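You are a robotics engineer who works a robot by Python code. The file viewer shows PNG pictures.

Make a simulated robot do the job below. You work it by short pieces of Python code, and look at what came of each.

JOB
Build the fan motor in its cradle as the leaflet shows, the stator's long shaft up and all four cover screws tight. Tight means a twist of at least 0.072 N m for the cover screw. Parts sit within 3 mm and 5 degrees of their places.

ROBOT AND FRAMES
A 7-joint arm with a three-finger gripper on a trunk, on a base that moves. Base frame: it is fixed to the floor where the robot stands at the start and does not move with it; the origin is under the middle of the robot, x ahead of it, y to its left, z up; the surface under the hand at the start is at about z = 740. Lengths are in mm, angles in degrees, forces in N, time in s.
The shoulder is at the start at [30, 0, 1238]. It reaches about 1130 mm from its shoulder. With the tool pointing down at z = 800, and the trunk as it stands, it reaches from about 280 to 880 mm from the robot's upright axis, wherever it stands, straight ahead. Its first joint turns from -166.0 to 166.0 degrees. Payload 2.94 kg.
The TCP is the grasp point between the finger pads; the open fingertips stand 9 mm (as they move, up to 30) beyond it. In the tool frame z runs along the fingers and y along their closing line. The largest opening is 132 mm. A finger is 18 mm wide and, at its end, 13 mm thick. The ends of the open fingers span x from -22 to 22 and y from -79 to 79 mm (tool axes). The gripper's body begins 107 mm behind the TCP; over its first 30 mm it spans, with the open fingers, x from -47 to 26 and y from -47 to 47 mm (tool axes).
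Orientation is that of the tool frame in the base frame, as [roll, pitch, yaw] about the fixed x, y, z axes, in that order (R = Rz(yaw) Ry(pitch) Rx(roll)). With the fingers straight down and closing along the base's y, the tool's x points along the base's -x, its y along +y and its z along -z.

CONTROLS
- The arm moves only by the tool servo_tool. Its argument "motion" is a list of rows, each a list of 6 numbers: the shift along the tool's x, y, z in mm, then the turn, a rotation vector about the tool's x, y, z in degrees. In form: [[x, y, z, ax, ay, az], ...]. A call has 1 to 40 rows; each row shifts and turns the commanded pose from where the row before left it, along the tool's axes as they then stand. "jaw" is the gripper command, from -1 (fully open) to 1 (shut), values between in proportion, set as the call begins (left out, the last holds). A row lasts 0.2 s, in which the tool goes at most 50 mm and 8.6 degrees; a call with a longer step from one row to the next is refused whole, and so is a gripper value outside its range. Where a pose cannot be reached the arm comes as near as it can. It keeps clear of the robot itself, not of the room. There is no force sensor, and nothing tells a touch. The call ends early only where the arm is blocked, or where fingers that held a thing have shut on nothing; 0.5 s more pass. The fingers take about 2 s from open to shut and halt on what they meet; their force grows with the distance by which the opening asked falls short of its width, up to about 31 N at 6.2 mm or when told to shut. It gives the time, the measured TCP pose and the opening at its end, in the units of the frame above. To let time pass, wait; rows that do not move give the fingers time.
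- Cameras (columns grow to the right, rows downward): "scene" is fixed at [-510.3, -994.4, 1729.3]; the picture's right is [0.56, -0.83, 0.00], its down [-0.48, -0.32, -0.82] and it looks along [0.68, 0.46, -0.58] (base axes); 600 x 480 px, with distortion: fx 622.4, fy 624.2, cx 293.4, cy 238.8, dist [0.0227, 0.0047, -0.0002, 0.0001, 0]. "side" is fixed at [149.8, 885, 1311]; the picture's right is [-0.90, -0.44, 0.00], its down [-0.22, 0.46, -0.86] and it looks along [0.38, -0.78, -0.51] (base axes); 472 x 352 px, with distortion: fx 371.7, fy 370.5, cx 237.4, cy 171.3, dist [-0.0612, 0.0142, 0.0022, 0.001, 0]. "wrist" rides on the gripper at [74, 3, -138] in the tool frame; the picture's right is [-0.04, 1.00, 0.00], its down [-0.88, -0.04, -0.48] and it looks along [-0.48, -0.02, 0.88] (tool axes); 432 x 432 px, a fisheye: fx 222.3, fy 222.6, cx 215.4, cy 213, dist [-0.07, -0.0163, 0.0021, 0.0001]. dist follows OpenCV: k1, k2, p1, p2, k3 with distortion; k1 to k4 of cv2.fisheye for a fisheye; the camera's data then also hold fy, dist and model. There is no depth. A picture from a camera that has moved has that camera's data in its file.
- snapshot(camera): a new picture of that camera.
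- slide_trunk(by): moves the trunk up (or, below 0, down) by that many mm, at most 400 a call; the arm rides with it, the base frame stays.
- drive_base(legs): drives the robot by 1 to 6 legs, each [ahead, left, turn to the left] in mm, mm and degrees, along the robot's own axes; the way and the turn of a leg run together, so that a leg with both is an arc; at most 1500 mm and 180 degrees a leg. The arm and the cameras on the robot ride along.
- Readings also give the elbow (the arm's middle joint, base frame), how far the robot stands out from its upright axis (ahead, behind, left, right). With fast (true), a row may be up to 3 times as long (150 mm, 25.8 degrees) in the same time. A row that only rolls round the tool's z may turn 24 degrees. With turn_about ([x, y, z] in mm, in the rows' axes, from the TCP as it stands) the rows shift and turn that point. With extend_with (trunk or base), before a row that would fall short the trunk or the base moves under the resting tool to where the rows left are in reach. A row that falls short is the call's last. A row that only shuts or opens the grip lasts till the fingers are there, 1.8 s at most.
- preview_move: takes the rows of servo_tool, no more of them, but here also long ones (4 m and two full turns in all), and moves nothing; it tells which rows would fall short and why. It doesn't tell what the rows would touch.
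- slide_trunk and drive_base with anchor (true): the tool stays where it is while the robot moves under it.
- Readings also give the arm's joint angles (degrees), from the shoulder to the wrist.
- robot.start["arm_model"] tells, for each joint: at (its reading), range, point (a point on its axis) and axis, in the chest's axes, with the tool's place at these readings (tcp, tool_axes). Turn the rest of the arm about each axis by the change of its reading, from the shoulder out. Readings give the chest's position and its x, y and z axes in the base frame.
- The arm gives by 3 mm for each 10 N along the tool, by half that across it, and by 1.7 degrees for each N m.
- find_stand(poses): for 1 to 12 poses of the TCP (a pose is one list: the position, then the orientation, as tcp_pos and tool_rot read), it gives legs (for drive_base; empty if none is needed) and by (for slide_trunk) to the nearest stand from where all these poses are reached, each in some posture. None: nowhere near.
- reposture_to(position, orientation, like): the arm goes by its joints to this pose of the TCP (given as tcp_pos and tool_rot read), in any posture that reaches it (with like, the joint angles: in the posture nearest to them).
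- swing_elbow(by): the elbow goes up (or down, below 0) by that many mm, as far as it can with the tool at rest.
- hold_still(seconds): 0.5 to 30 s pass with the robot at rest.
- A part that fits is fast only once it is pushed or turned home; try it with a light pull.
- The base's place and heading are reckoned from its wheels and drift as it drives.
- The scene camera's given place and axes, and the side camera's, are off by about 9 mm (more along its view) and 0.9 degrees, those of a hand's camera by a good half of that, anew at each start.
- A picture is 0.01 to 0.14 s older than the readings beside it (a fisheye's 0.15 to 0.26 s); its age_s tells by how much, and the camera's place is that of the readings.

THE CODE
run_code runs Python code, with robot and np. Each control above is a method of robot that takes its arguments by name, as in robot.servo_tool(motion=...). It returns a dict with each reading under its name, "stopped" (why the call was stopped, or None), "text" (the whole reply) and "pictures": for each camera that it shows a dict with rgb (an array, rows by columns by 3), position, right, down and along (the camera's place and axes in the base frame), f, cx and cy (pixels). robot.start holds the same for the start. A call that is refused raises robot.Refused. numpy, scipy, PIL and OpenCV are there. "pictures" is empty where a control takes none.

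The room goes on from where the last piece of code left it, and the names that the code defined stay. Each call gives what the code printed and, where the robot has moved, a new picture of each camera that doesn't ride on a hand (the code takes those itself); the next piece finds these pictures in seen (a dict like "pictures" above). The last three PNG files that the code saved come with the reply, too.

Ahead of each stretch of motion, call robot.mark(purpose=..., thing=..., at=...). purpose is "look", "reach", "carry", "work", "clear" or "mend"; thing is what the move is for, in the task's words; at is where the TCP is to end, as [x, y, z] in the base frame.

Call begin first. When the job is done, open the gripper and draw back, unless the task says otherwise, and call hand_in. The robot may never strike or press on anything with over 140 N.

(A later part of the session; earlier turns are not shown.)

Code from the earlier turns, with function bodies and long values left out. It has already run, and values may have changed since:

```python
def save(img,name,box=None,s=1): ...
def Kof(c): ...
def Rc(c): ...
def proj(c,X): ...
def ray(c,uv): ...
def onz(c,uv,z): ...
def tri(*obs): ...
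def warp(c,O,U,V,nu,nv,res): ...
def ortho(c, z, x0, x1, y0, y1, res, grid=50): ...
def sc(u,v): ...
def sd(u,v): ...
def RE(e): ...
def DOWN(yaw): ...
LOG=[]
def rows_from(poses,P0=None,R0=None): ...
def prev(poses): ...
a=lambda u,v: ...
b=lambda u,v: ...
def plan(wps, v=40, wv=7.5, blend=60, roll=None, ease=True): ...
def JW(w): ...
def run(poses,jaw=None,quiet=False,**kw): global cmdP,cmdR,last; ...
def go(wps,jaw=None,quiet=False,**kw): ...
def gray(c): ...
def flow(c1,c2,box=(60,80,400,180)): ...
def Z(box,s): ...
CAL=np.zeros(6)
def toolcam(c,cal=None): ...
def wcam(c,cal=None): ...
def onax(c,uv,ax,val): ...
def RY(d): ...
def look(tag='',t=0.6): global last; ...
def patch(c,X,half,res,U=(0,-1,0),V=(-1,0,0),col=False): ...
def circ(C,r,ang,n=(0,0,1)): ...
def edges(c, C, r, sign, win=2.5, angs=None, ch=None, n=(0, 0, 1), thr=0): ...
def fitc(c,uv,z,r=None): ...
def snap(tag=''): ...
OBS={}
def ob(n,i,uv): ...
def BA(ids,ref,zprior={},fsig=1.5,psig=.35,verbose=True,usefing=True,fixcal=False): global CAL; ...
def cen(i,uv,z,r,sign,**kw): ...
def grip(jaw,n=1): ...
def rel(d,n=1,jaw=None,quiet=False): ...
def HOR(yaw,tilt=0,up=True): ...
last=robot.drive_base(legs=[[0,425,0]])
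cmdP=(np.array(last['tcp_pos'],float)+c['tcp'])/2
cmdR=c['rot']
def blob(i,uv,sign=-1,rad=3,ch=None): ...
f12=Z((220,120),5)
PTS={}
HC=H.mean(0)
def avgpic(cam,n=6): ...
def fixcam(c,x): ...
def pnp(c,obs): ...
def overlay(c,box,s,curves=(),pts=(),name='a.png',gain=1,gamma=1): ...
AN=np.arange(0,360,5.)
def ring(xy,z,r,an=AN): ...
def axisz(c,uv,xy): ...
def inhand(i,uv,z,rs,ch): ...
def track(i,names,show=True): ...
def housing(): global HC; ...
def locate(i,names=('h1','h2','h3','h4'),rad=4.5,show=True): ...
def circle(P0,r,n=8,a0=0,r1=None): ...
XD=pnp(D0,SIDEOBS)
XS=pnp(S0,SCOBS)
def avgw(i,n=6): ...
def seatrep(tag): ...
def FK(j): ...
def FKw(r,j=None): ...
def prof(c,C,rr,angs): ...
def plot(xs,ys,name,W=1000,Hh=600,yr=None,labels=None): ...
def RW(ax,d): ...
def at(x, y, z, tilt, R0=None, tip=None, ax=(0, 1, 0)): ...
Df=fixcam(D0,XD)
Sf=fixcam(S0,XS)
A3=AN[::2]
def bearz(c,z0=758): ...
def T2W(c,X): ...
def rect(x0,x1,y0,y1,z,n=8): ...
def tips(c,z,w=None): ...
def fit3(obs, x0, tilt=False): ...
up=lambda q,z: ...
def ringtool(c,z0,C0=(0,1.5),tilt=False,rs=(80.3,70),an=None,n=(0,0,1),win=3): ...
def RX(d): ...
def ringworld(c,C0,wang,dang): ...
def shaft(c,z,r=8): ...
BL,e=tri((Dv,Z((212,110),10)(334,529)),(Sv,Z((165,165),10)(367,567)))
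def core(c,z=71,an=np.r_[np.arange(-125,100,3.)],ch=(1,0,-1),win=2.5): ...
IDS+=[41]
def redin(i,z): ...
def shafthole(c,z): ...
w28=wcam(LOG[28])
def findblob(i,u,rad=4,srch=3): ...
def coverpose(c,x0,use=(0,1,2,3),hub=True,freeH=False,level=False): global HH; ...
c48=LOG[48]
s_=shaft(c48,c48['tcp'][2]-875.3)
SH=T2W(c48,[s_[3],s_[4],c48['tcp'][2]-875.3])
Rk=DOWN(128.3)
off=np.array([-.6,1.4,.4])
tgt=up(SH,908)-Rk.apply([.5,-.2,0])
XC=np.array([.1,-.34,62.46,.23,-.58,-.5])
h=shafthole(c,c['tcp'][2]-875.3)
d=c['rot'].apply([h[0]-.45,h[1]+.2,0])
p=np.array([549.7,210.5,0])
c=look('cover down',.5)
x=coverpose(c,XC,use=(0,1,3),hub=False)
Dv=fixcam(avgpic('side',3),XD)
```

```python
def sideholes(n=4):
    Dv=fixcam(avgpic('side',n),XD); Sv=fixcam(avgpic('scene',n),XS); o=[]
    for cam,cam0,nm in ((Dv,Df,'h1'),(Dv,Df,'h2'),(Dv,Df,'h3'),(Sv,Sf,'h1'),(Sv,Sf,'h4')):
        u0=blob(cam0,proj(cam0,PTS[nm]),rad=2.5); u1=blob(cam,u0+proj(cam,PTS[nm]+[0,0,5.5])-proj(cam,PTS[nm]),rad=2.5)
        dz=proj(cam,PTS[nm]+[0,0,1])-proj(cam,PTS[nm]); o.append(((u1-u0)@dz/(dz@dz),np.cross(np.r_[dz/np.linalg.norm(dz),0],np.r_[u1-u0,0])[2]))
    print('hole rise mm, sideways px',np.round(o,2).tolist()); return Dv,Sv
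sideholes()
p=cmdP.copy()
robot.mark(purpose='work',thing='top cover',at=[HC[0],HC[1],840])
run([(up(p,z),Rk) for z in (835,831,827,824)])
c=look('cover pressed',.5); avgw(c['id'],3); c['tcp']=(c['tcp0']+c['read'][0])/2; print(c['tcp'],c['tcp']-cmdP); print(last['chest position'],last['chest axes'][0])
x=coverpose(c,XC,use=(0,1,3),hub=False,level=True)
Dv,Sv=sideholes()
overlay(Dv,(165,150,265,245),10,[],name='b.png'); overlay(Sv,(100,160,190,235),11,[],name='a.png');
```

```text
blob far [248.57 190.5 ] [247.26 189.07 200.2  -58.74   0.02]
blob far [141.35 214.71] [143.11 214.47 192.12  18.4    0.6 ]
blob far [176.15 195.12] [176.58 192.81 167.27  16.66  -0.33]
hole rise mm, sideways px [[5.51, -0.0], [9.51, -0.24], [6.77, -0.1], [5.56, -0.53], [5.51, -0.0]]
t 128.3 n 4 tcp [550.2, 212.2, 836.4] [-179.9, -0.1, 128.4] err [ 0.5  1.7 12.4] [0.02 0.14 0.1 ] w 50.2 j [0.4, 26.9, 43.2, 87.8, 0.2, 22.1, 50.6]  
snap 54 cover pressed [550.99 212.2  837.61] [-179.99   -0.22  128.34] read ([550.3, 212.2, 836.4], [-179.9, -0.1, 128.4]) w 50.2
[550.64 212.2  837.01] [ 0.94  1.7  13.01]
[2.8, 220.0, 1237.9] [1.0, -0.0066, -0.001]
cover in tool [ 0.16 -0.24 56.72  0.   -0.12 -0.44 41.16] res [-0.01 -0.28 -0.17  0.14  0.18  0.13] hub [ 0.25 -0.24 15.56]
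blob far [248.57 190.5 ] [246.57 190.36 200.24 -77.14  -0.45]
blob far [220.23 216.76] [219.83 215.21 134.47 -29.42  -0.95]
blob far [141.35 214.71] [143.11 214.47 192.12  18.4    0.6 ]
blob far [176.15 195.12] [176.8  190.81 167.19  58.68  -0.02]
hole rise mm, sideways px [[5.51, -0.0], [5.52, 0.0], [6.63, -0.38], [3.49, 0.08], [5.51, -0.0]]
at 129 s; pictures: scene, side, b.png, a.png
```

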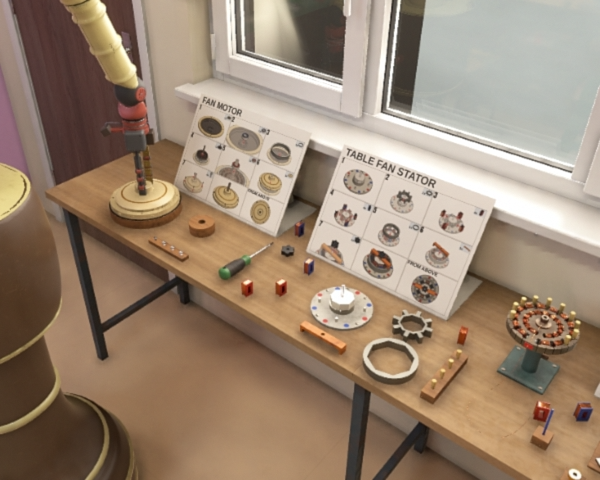

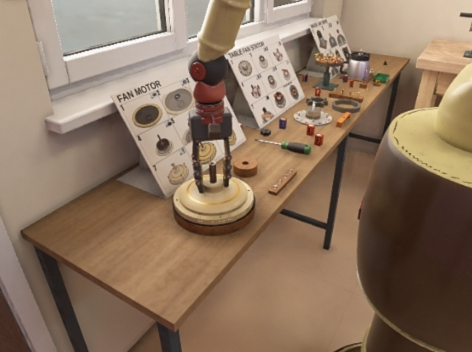

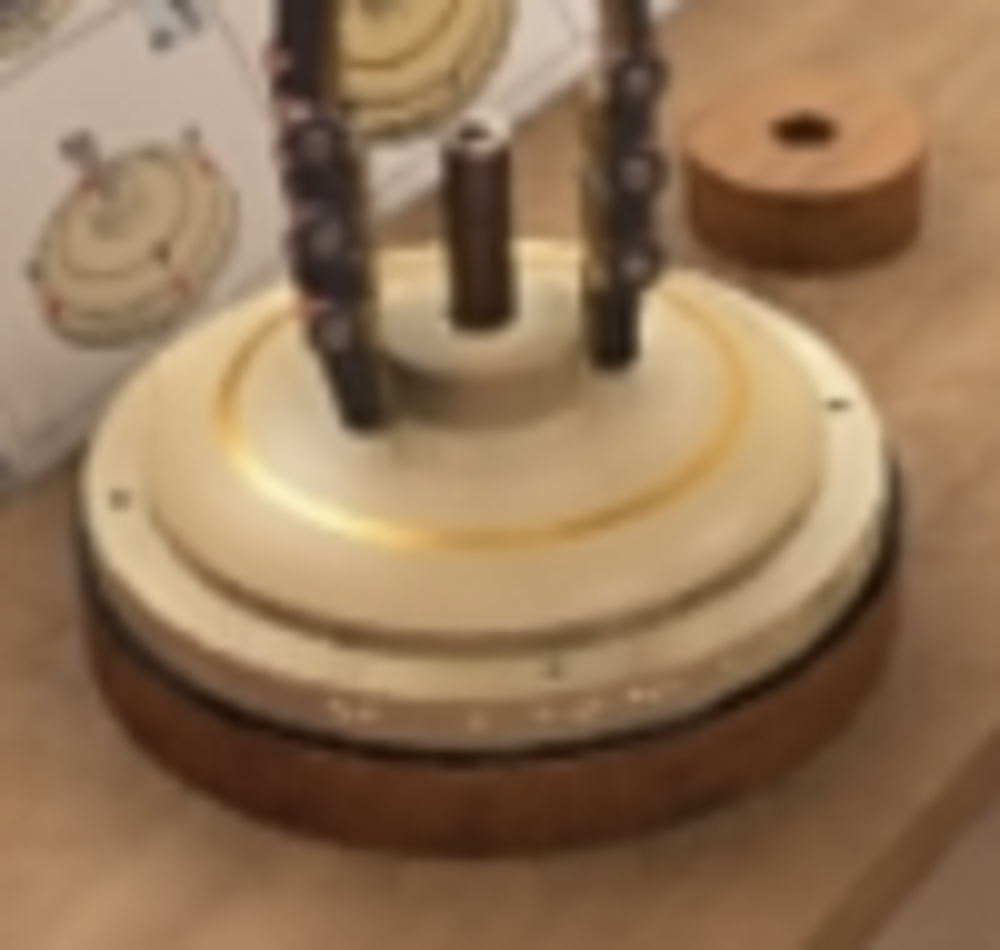

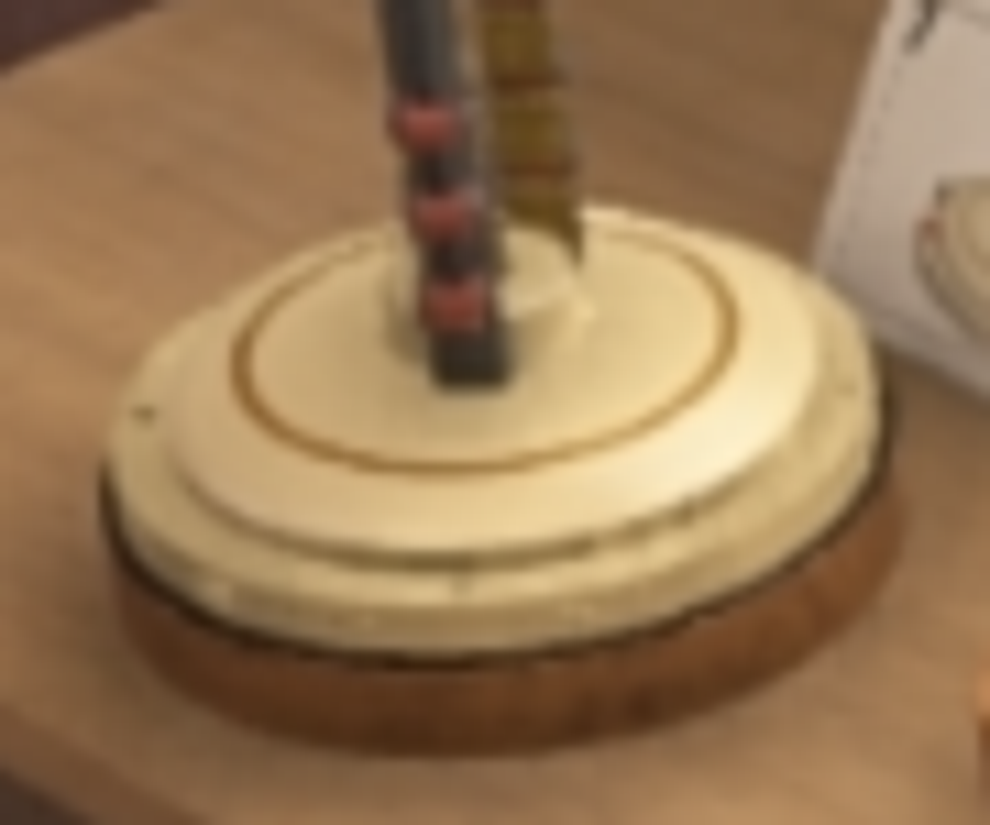

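```python
robot.mark(purpose='clear',thing='top cover',at=[HC[0],HC[1],838])
p=cmdP.copy(); run([(up(p,830),Rk),(up(p,835),Rk),(up(p,836.5),Rk),(up(p,836.5),Rk),(up(p,837),Rk),(up(p,845),Rk),(up(p,865),Rk)],jaw=JW(62))
c=snap('cover released'); avgw(c['id'],3); c['tcp']=(c['tcp0']+c['read'][0])/2
x=coverpose(c,[0,0,c['tcp'][2]-781,0,0,-.5],use=(0,1),hub=False,level=True)
save(c['rgb'],'c.png',(105,65,325,285),4)
SX=7.0
R1=DOWN(60); tgt=up(PTS['s1'],800)-R1.apply([SX,0,0]); off=np.array([-.8,.8,0])
robot.mark(purpose='reach',thing='cover screw',at=list(tgt))
go([(up(p,940),DOWN(124)),(up(tgt-off,900),DOWN(78)),(tgt-off,R1)],jaw=JW(26),v=[35,40,28],wv=8.3,blend=[25,40])
c=look('over s1',.8); avgw(c['id'],4); c['tcp']=(c['tcp0']+c['read'][0])/2
overlay(wcam(c),(0,0,432,432),2.5,[],[PTS[n] for n in ('s1','s2','s3','s4')]+[BL]);
overlay(wcam(c),(140,140,300,300),6.5,[],[],name='b.png');
```

```text
t 130.6 n 7 tcp [548.1, 212.6, 866.8] [-179.9, -0.1, 128.4] err [-1.6  2.1  1.8] [0.02 0.14 0.1 ] w 61.7 j [0.4, 23.0, 42.6, 90.5, 0.1, 23.9, 50.8]  
snap 55 cover released [548.26 212.95 866.89] [179.97  -0.08 128.41] read ([548.1, 212.6, 866.8], [-179.9, -0.1, 128.4]) w 61.7
cover in tool [-0.44  1.11 78.76  0.    0.   -0.67 41.16] res [-0. -0. -0.  0.] hub [-0.44  1.11 37.59]
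t 133.7 n 13 tcp [432.8, 62.6, 799.6] [179.9, -0.1, 60.1] err [-2.48 -0.28 -0.4 ] [ 0.04 -0.14  0.1 ] w 25.9 j [20.9, 22.5, 50.6, 96.5, 1.2, 10.0, 97.4]  
snap 56 over s1 [434.37  64.5  800.14] [179.91  -0.2   60.04] read ([433.3, 63.0, 799.6], [-180.0, 0.0, 60.1]) w 25.9
at 134 s; pictures: scene, side, c.png, a.png, b.png
```

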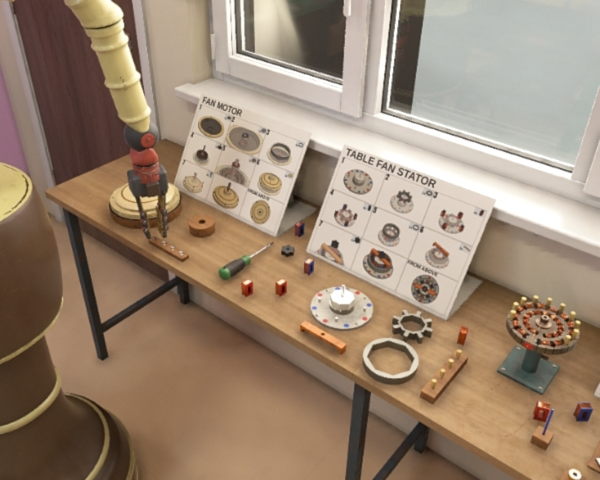

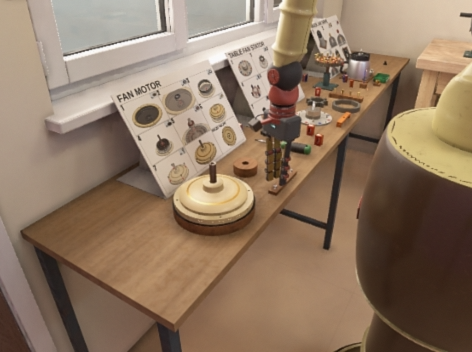

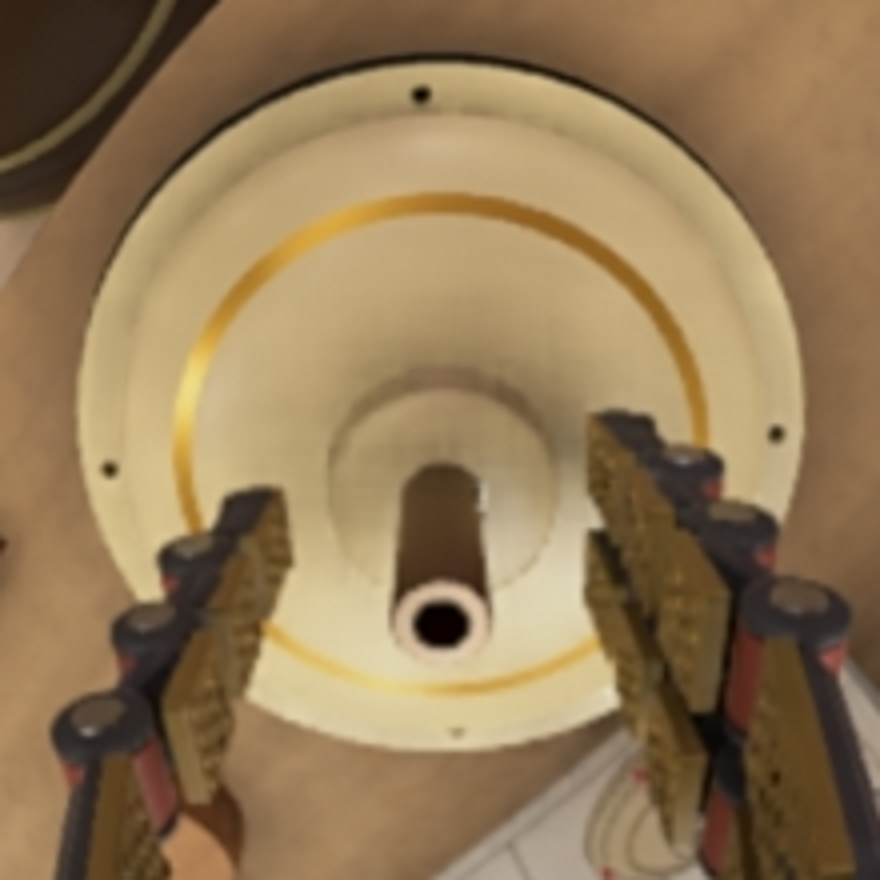

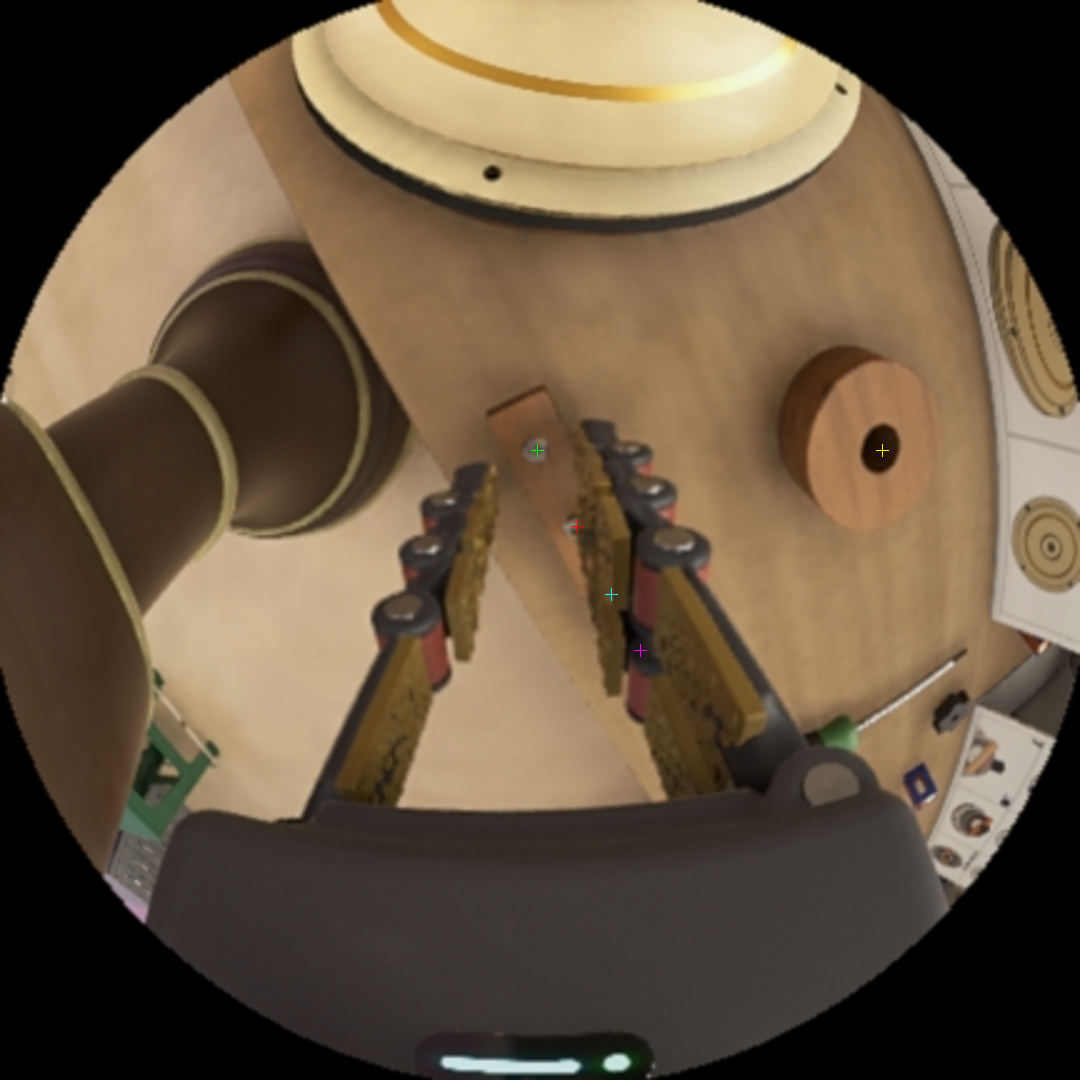

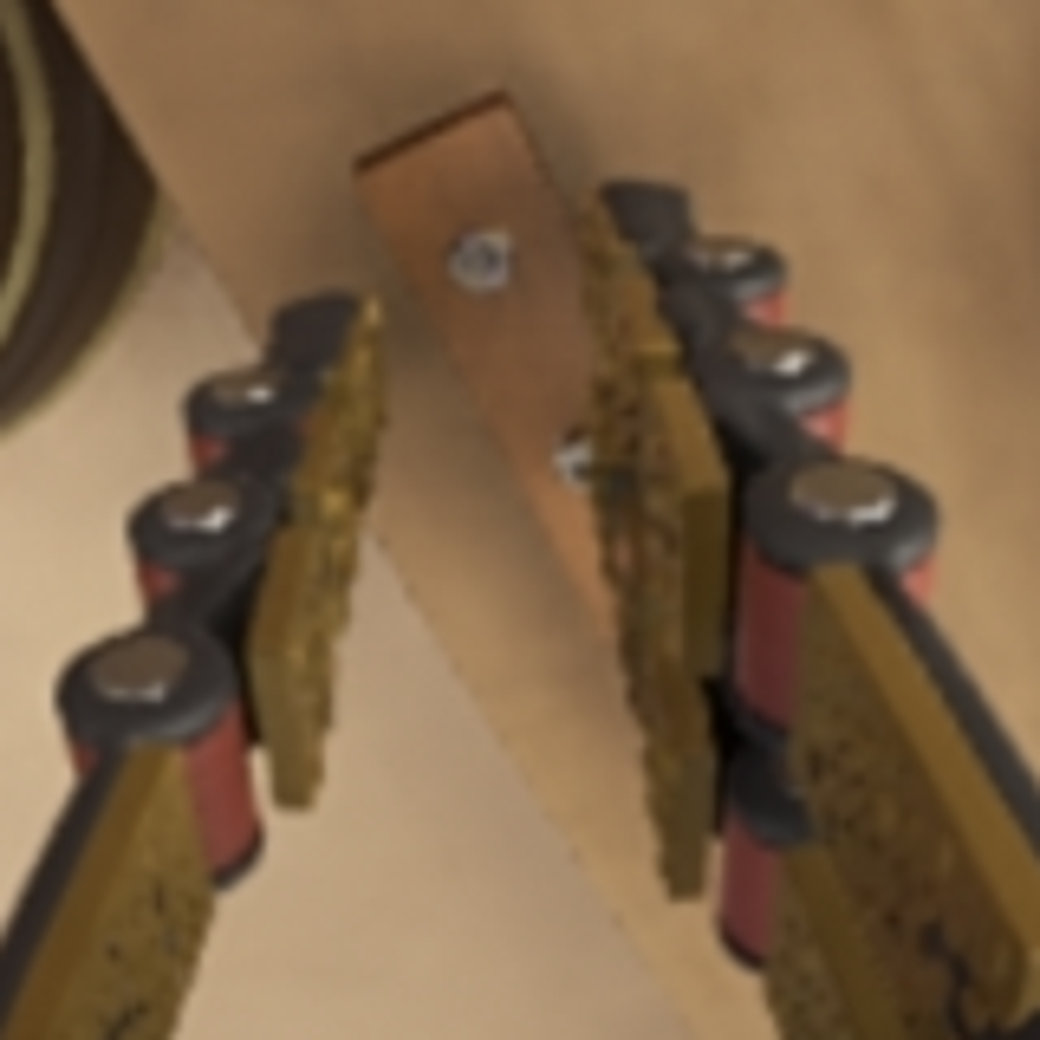

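```python
ob('s1',56,Z((140,140),6.5)(481,259)); ob('lf',56,b(1050,547)); ob('sdtip',56,b(966,651))
for i,uv in ((56,b(880,448)),(41,b(698,90))): ob('block',i,cen(i,uv,766.5,10.4,1,win=2.5)[0])
ob('t1',56,cen(56,b(492,173),781,2.4,1,win=1.5)[0]); print(cen(56,b(492,173),781,2.4,1,win=1.5))
ob('t4',56,blob(56,b(841,90),rad=4))
f55=Z((105,65),4)
for n,q in (('t1',f55(110,469)),('t2',f55(421,95)),('t3',f55(777,434))): ob(n,55,blob(55,q,rad=4))
c54=LOG[54]
for n,q in (('t1',[0,-91.3,56.7]),('t2',[91.3,-1,56.7]),('t3',[.8,91.3,56.7])): ob(n,54,findblob(54,proj(toolcam(c54),q),rad=4.5))
IDS+=[56]; BA(IDS,2,verbose=False); print(CAL); housing(); print([(n,PTS[n]) for n in ('block','s1','s2','s3','s4','sdtip')],LOG[56]['tcp'])
ims=[]
for i in (14,23,31,47):
    w=wcam(LOG[i]); u=proj(w,PTS['s1']*.7+PTS['s3']*.3).astype(int); ims.append(overlay(w,(u[0]-22,u[1]-32,u[0]+22,u[1]+32),9,[],[],name=None))
save(np.hstack(ims),'a.png')
f56=Z((140,140),6.5); w56=wcam(LOG[56]); w14=wcam(LOG[14]); w12=wcam(LOG[12]);w13=wcam(LOG[13])
print(tri((w56,f56(357,172)),(w14,b(174,541)),(w12,f12(496,168))),tri((w56,f56(507,101)),(w14,b(205,567)),(w12,f12(488,238))))
for n in ('t1','t4'): print(n,onz(w56,OBS[n][56],781),axisz(w56,OBS[n][56],PTS['h'+n[1]]))
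w45=wcam(LOG[45]); CT=T2W(LOG[49],[1.4,-1.25,45.6]); print(CT)
cv=[ring(CT,742.8,100),ring(CT,742.8,84),ring(CT,750,84),ring(CT,760,65),ring(CT,783.9,25.3,AN[::3])]
overlay(w28,(300,235,400,330),10,cv,name='b.png'); overlay(w14,(362,128,432,258),8,cv,name='c.png');
```

```text
(array([196.34,  68.83]), array([478.36, 156.55,   2.43]), np.float64(0.06957355009729271))
[-0.64  0.3  -1.89 -0.47  0.07  0.14]
HC [548.75 212.59 775.13] [775.44 774.96 774.52 775.59] [91.25 91.27 91.63 91.07] [-141.13  128.87   38.74  -51.37]
[('block', array([557.44,   5.29, 766.52])), ('s1', array([437.86,  69.91, 754.57])), ('s2', array([434.17,  35.91, 754.39])), ('s3', array([430.62,   2.03, 754.88])), ('s4', array([426.87, -32.07, 754.89])), ('sdtip', array([ 613.09, -196.79,  744.88]))] [434.02  63.53 799.89]
(array([428.75,  86.57, 747.44]), [array([0.7, 1.4]), array([-0.1, -1.4]), array([0.2, 0.7])]) (array([451.56,  84.96, 748.82]), [array([-0. ,  0.9]), array([ 0.4, -0.1]), array([0.2, 0.1])])
t1 [478.68 156.31 781.  ] (np.float64(786.2000000000196), np.float64(1.133673283148218))
t4 [607.18 142.1  781.  ] (np.float64(782.6000000000188), np.float64(0.4649661264339011))
[789.11 383.47 783.93]
at 134 s; pictures: a.png, b.png, c.png
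```

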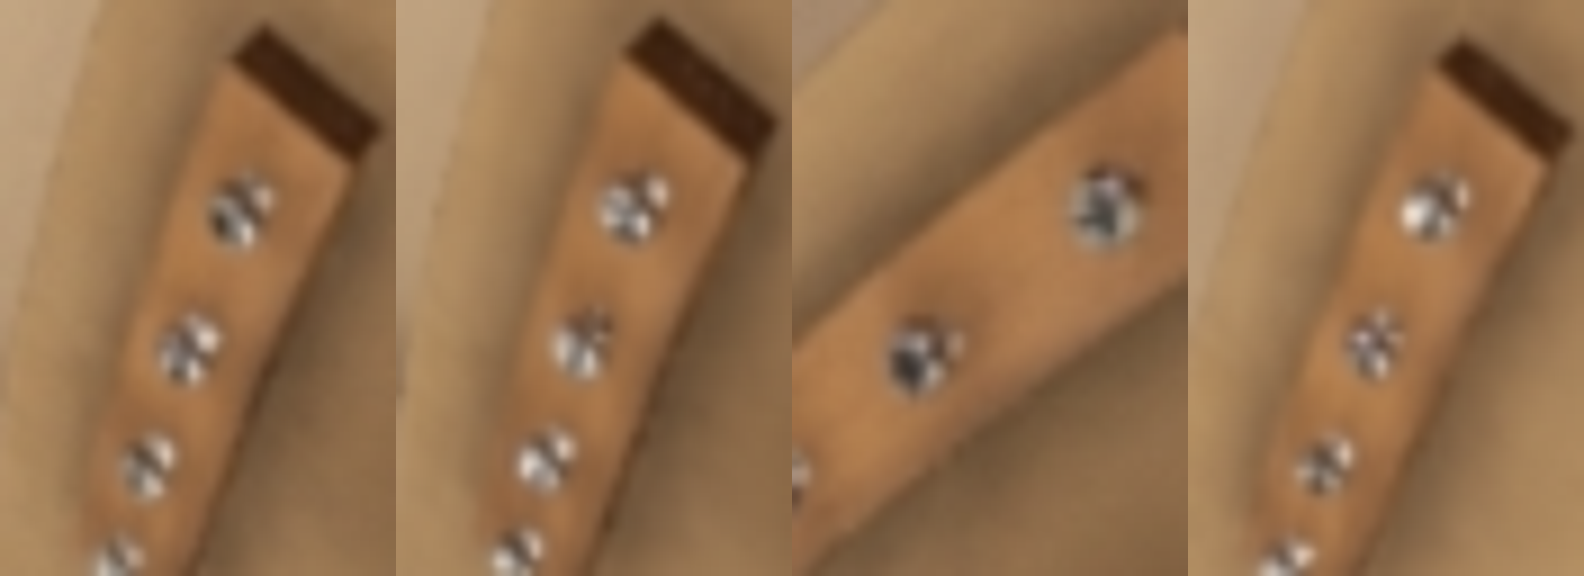

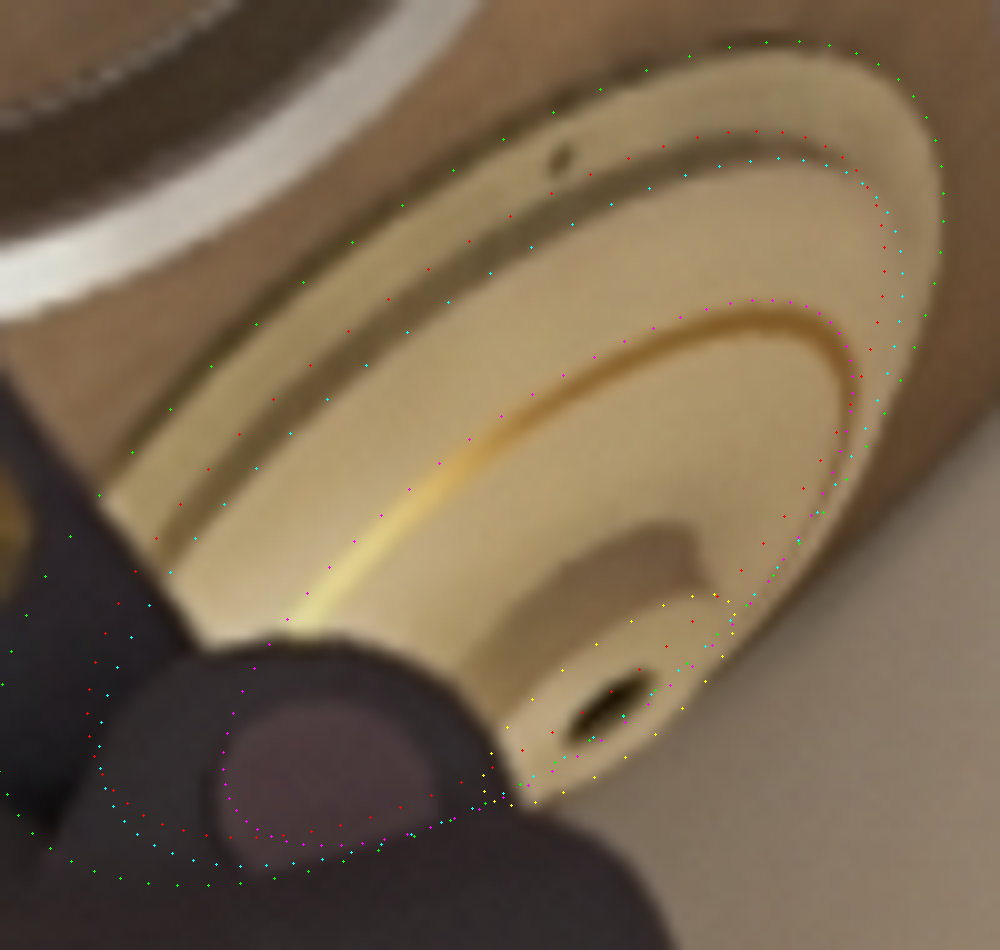

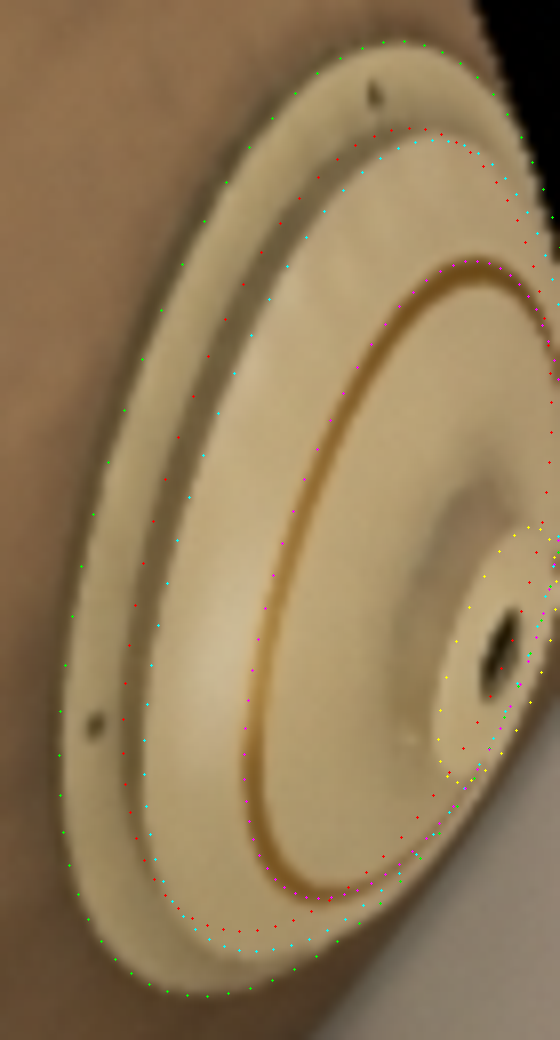

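```python
def screwpose(P,z,yaw): R=DOWN(yaw); return up(P,z)-R.apply([SX,0,0]),R
SX=6.8
off=LOG[56]['tcp']-LOG[56]['cmdP']; print(off)
t,R=screwpose(PTS['s1'],789.5,12)
robot.mark(purpose='reach',thing='cover screw',at=list(t))
run([(screwpose(PTS['s1'],z,yw)[0]-off,DOWN(yw)) for z,yw in ((799,52),(798,44),(797,36),(795.5,28),(793.5,20),(789.5,12))],jaw=JW(16))
c=look('at s1',.6); avgw(c['id'],4); c['tcp']=(c['tcp0']+c['read'][0])/2
def head(c,z,C0=(6.8,0),r=4.2,an=None,win=2):
    T=toolcam(c); C=np.array([C0[0],C0[1],z])
    for k in range(3):
        p,e=fitc(T,edges(T,C,r,1,win=win,ch=(1,0,-1),angs=an),z); C=np.array([p[0],p[1],z])
    return C,p[2],e
h=head(c,c['tcp'][2]-754.6); print(h,c['tcp']-cmdP,c['rot'].inv().apply(PTS['s1']-c['tcp']))
overlay(toolcam(c),(175,150,265,230),11,[ring(h[0],h[0][2],h[1],AN[::4]),np.vstack([rect(-9,9,-8,-21,31.7),rect(4,22,8,21,31.7),rect(-4,-22,8,21,31.7)])]);
```

```text
[-1.26  0.65 -0.11]
t 136.7 n 6 tcp [432.1, 69.3, 788.7] [-179.9, 0.0, 12.0] err [-0.37  1.45 -0.91] [0.1  0.02 0.  ] w 15.9 j [20.2, 24.1, 50.6, 96.1, 0.2, 9.1, 147.3]  
snap 57 at s1 [432.24  68.37 788.53] [-179.98    0.1    11.99] read ([431.9, 69.5, 788.6], [-179.9, 0.1, 12.0]) w 15.9
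(array([ 5.23, -0.9 , 33.97]), np.float64(4.25850282413365), np.float64(0.25276716957517253)) [-0.4   1.09 -1.04] [ 5.92  0.26 33.99]
at 137 s; pictures: scene, side, a.png
```

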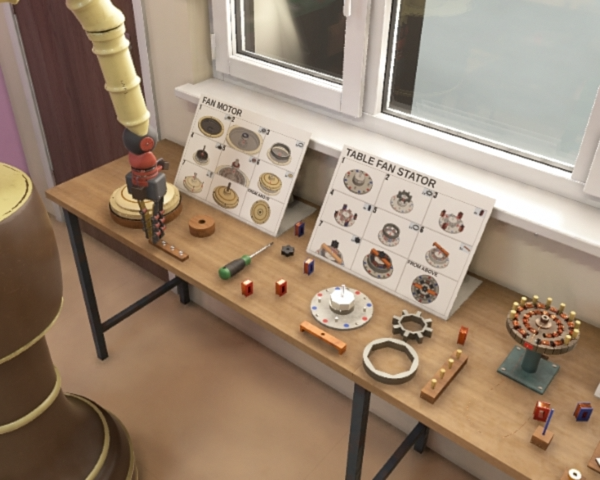

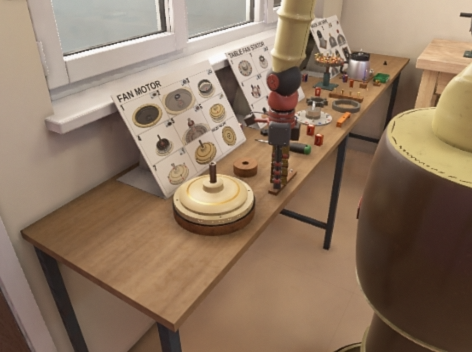

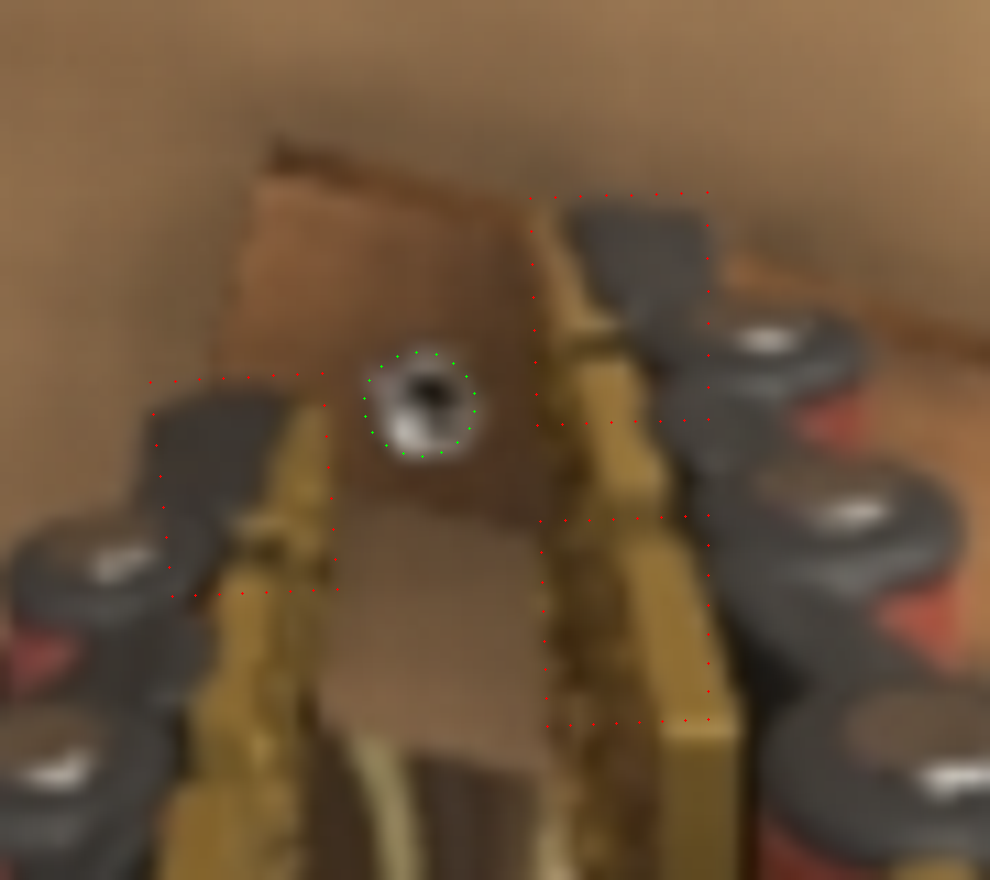

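```python
SX=6.2
d=c['rot'].apply([h[0][0]-SX,h[0][1],0]); d[2]=783-c['tcp'][2]; p=cmdP+d
robot.mark(purpose='reach',thing='cover screw',at=list(c['tcp']+d))
run([(p+[0,0,3],cmdR),(p,cmdR)]); grip(1)
c=snap('s1 gripped'); avgw(c['id'],3); c['tcp']=(c['tcp0']+c['read'][0])/2; zh=c['tcp'][2]-754.6; print(head(c,zh))
i1=overlay(toolcam(c),(190,160,245,215),12,name=None)
if last['gripper_width']>5:
    robot.mark(purpose='carry',thing='cover screw',at=list(c['tcp']+[0,0,50]))
    run([(cmdP+[0,0,z],cmdR) for z in (4,12,28,50)])
    c=look('s1 lifted',.5); avgw(c['id'],4); c['tcp']=(c['tcp0']+c['read'][0])/2
i2=overlay(toolcam(c),(190,160,245,215),12,name=None); save(np.hstack([i1,i2]),'a.png')
def fixedviews(X,pts=(),cv=(),r=16,s=20,name='b.png',n=4,gamma=.8):
    global Dv,Sv
    Dv=fixcam(avgpic('side',n),XD); Sv=fixcam(avgpic('scene',n),XS); ims=[]
    for cam in (Dv,Sv):
        u=proj(cam,X).astype(int); ims.append(overlay(cam,(u[0]-r,u[1]-r,u[0]+r,u[1]+r),s,cv,pts,name=None,gamma=gamma))
    save(np.hstack(ims),name)
fixedviews(T2W(c,[6,0,35]),cv=[T2W(c,[[6.2,0,z] for z in (28,32,36,40,44,48)])])
```

```text
t 138.3 n 2 tcp [431.1, 69.2, 784.2] [-179.9, 0.0, 12.0] err [-0.23  0.67  0.16] [0.1  0.02 0.  ] w 15.9 j [20.2, 24.7, 50.8, 95.8, 0.3, 8.6, 147.1]  
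t 139.4 n 1 tcp [431.0, 69.5, 784.2] [-179.9, 0.1, 12.0] err [-0.33  0.97  0.16] [ 0.08  0.12 -0.  ] w 8.7 j [20.1, 24.7, 50.8, 95.8, 0.2, 8.6, 147.3]  
snap 58 s1 gripped [430.86  68.9  782.17] [-179.92    0.2    11.95] read ([431.0, 69.5, 784.2], [-179.9, 0.1, 12.0]) w 8.7
(array([ 6.6 ,  0.83, 28.58]), np.float64(4.781257850756594), np.float64(0.26772712896073747))
t 141.3 n 4 tcp [431.3, 69.7, 834.4] [-179.9, 0.1, 12.0] err [-0.03  1.17  0.36] [ 0.08  0.12 -0.  ] w 8.7 j [20.1, 18.3, 48.7, 100.3, 0.3, 12.7, 147.2]  
snap 59 s1 lifted [432.2   68.4  834.42] [179.96   0.17  11.98] read ([431.4, 69.7, 834.4], [-179.9, 0.1, 12.0]) w 8.7
at 142 s; pictures: scene, side, a.png, b.png
```

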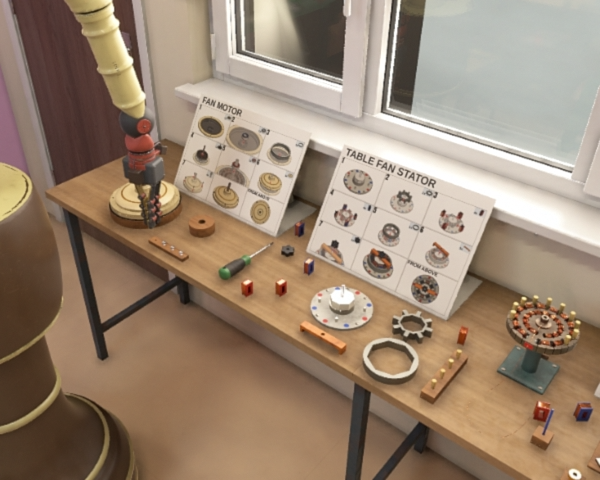

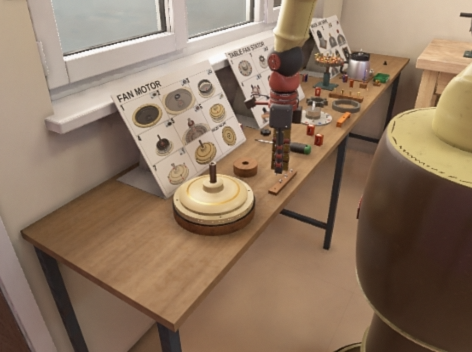

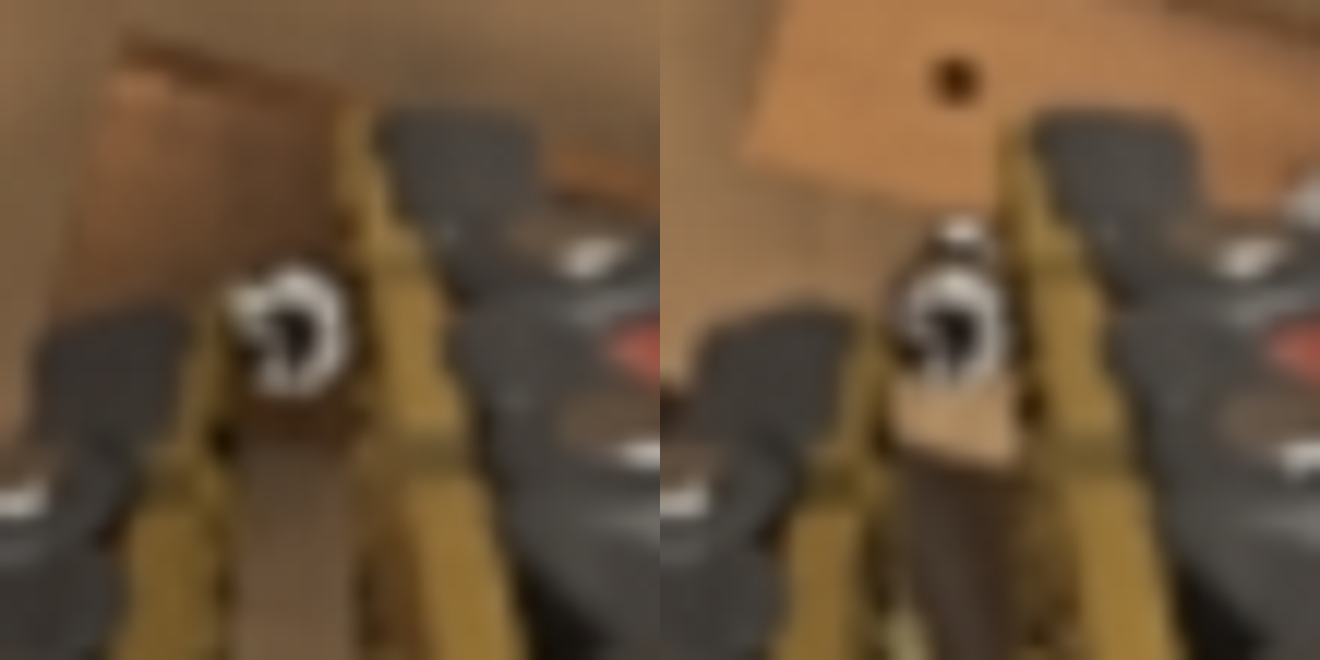

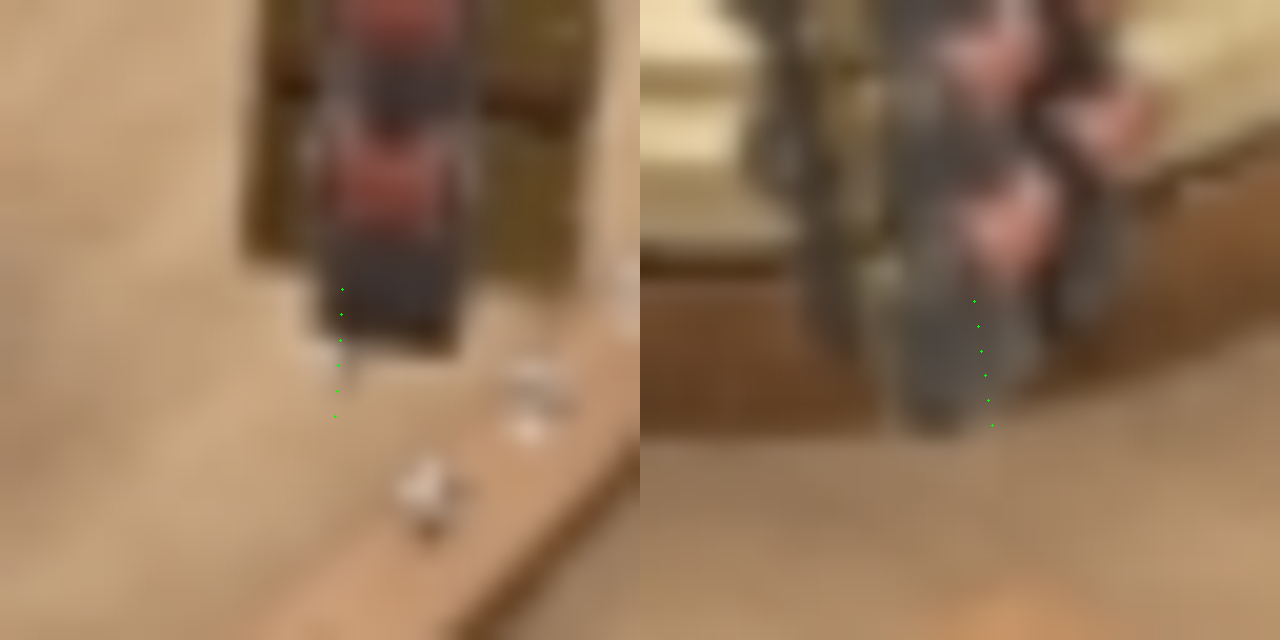

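```python
T=toolcam(c); fz=Z((190,160),12)
print('head',onz(T,fz(292,330),28.6),'tip edge',onz(T,fz(301,220),43.7))
ZF=781.
TH={k:up(PTS['h%d'%k]+[.5,.4,0],ZF) for k in (1,2,3,4)}
YAW={1:6.8,4:96.8,3:186.8,2:276.8}
tip=np.array([6.3,.8,43.7]); R=DOWN(YAW[1]); off=np.array([-.3,1.2,0]); t=TH[1]+[0,0,10]-R.apply(tip)
robot.mark(purpose='carry',thing='cover screw',at=list(t))
go([(up(cmdP*.5+(t-off)*.5,846),DOWN(9)),(t-off,R)],v=25,blend=40)
c=look('s1 over hole',.7); avgw(c['id'],4); c['tcp']=(c['tcp0']+c['read'][0])/2
print(c['rot'].inv().apply(TH[1]-c['tcp']))
overlay(wcam(c),(195,155,240,200),22,[ring(TH[1],ZF,2.4,AN[::6]),T2W(c,ring(tip,tip[2],2,AN[::6]))]); save(c['rgb'],'b.png',None,2)
```

```text
head [ 6.62  0.2  28.6 ] tip edge [ 9.25  0.98 43.7 ]
t 143.3 n 5 tcp [470.1, 155.3, 836.2] [-179.7, -0.1, 7.1] err [-2.06  0.73  1.5 ] [ 0.31 -0.06  0.3 ] w 8.7 j [8.1, 19.5, 47.6, 98.4, 1.5, 14.2, 163.1]  
snap 60 s1 over hole [470.94 156.01 836.35] [-179.78   -0.05    7.  ] read ([470.0, 155.2, 836.2], [-179.7, -0.1, 7.1]) w 8.7
[ 7.65  1.04 55.28]
at 144 s; pictures: scene, side, a.png, b.png
```

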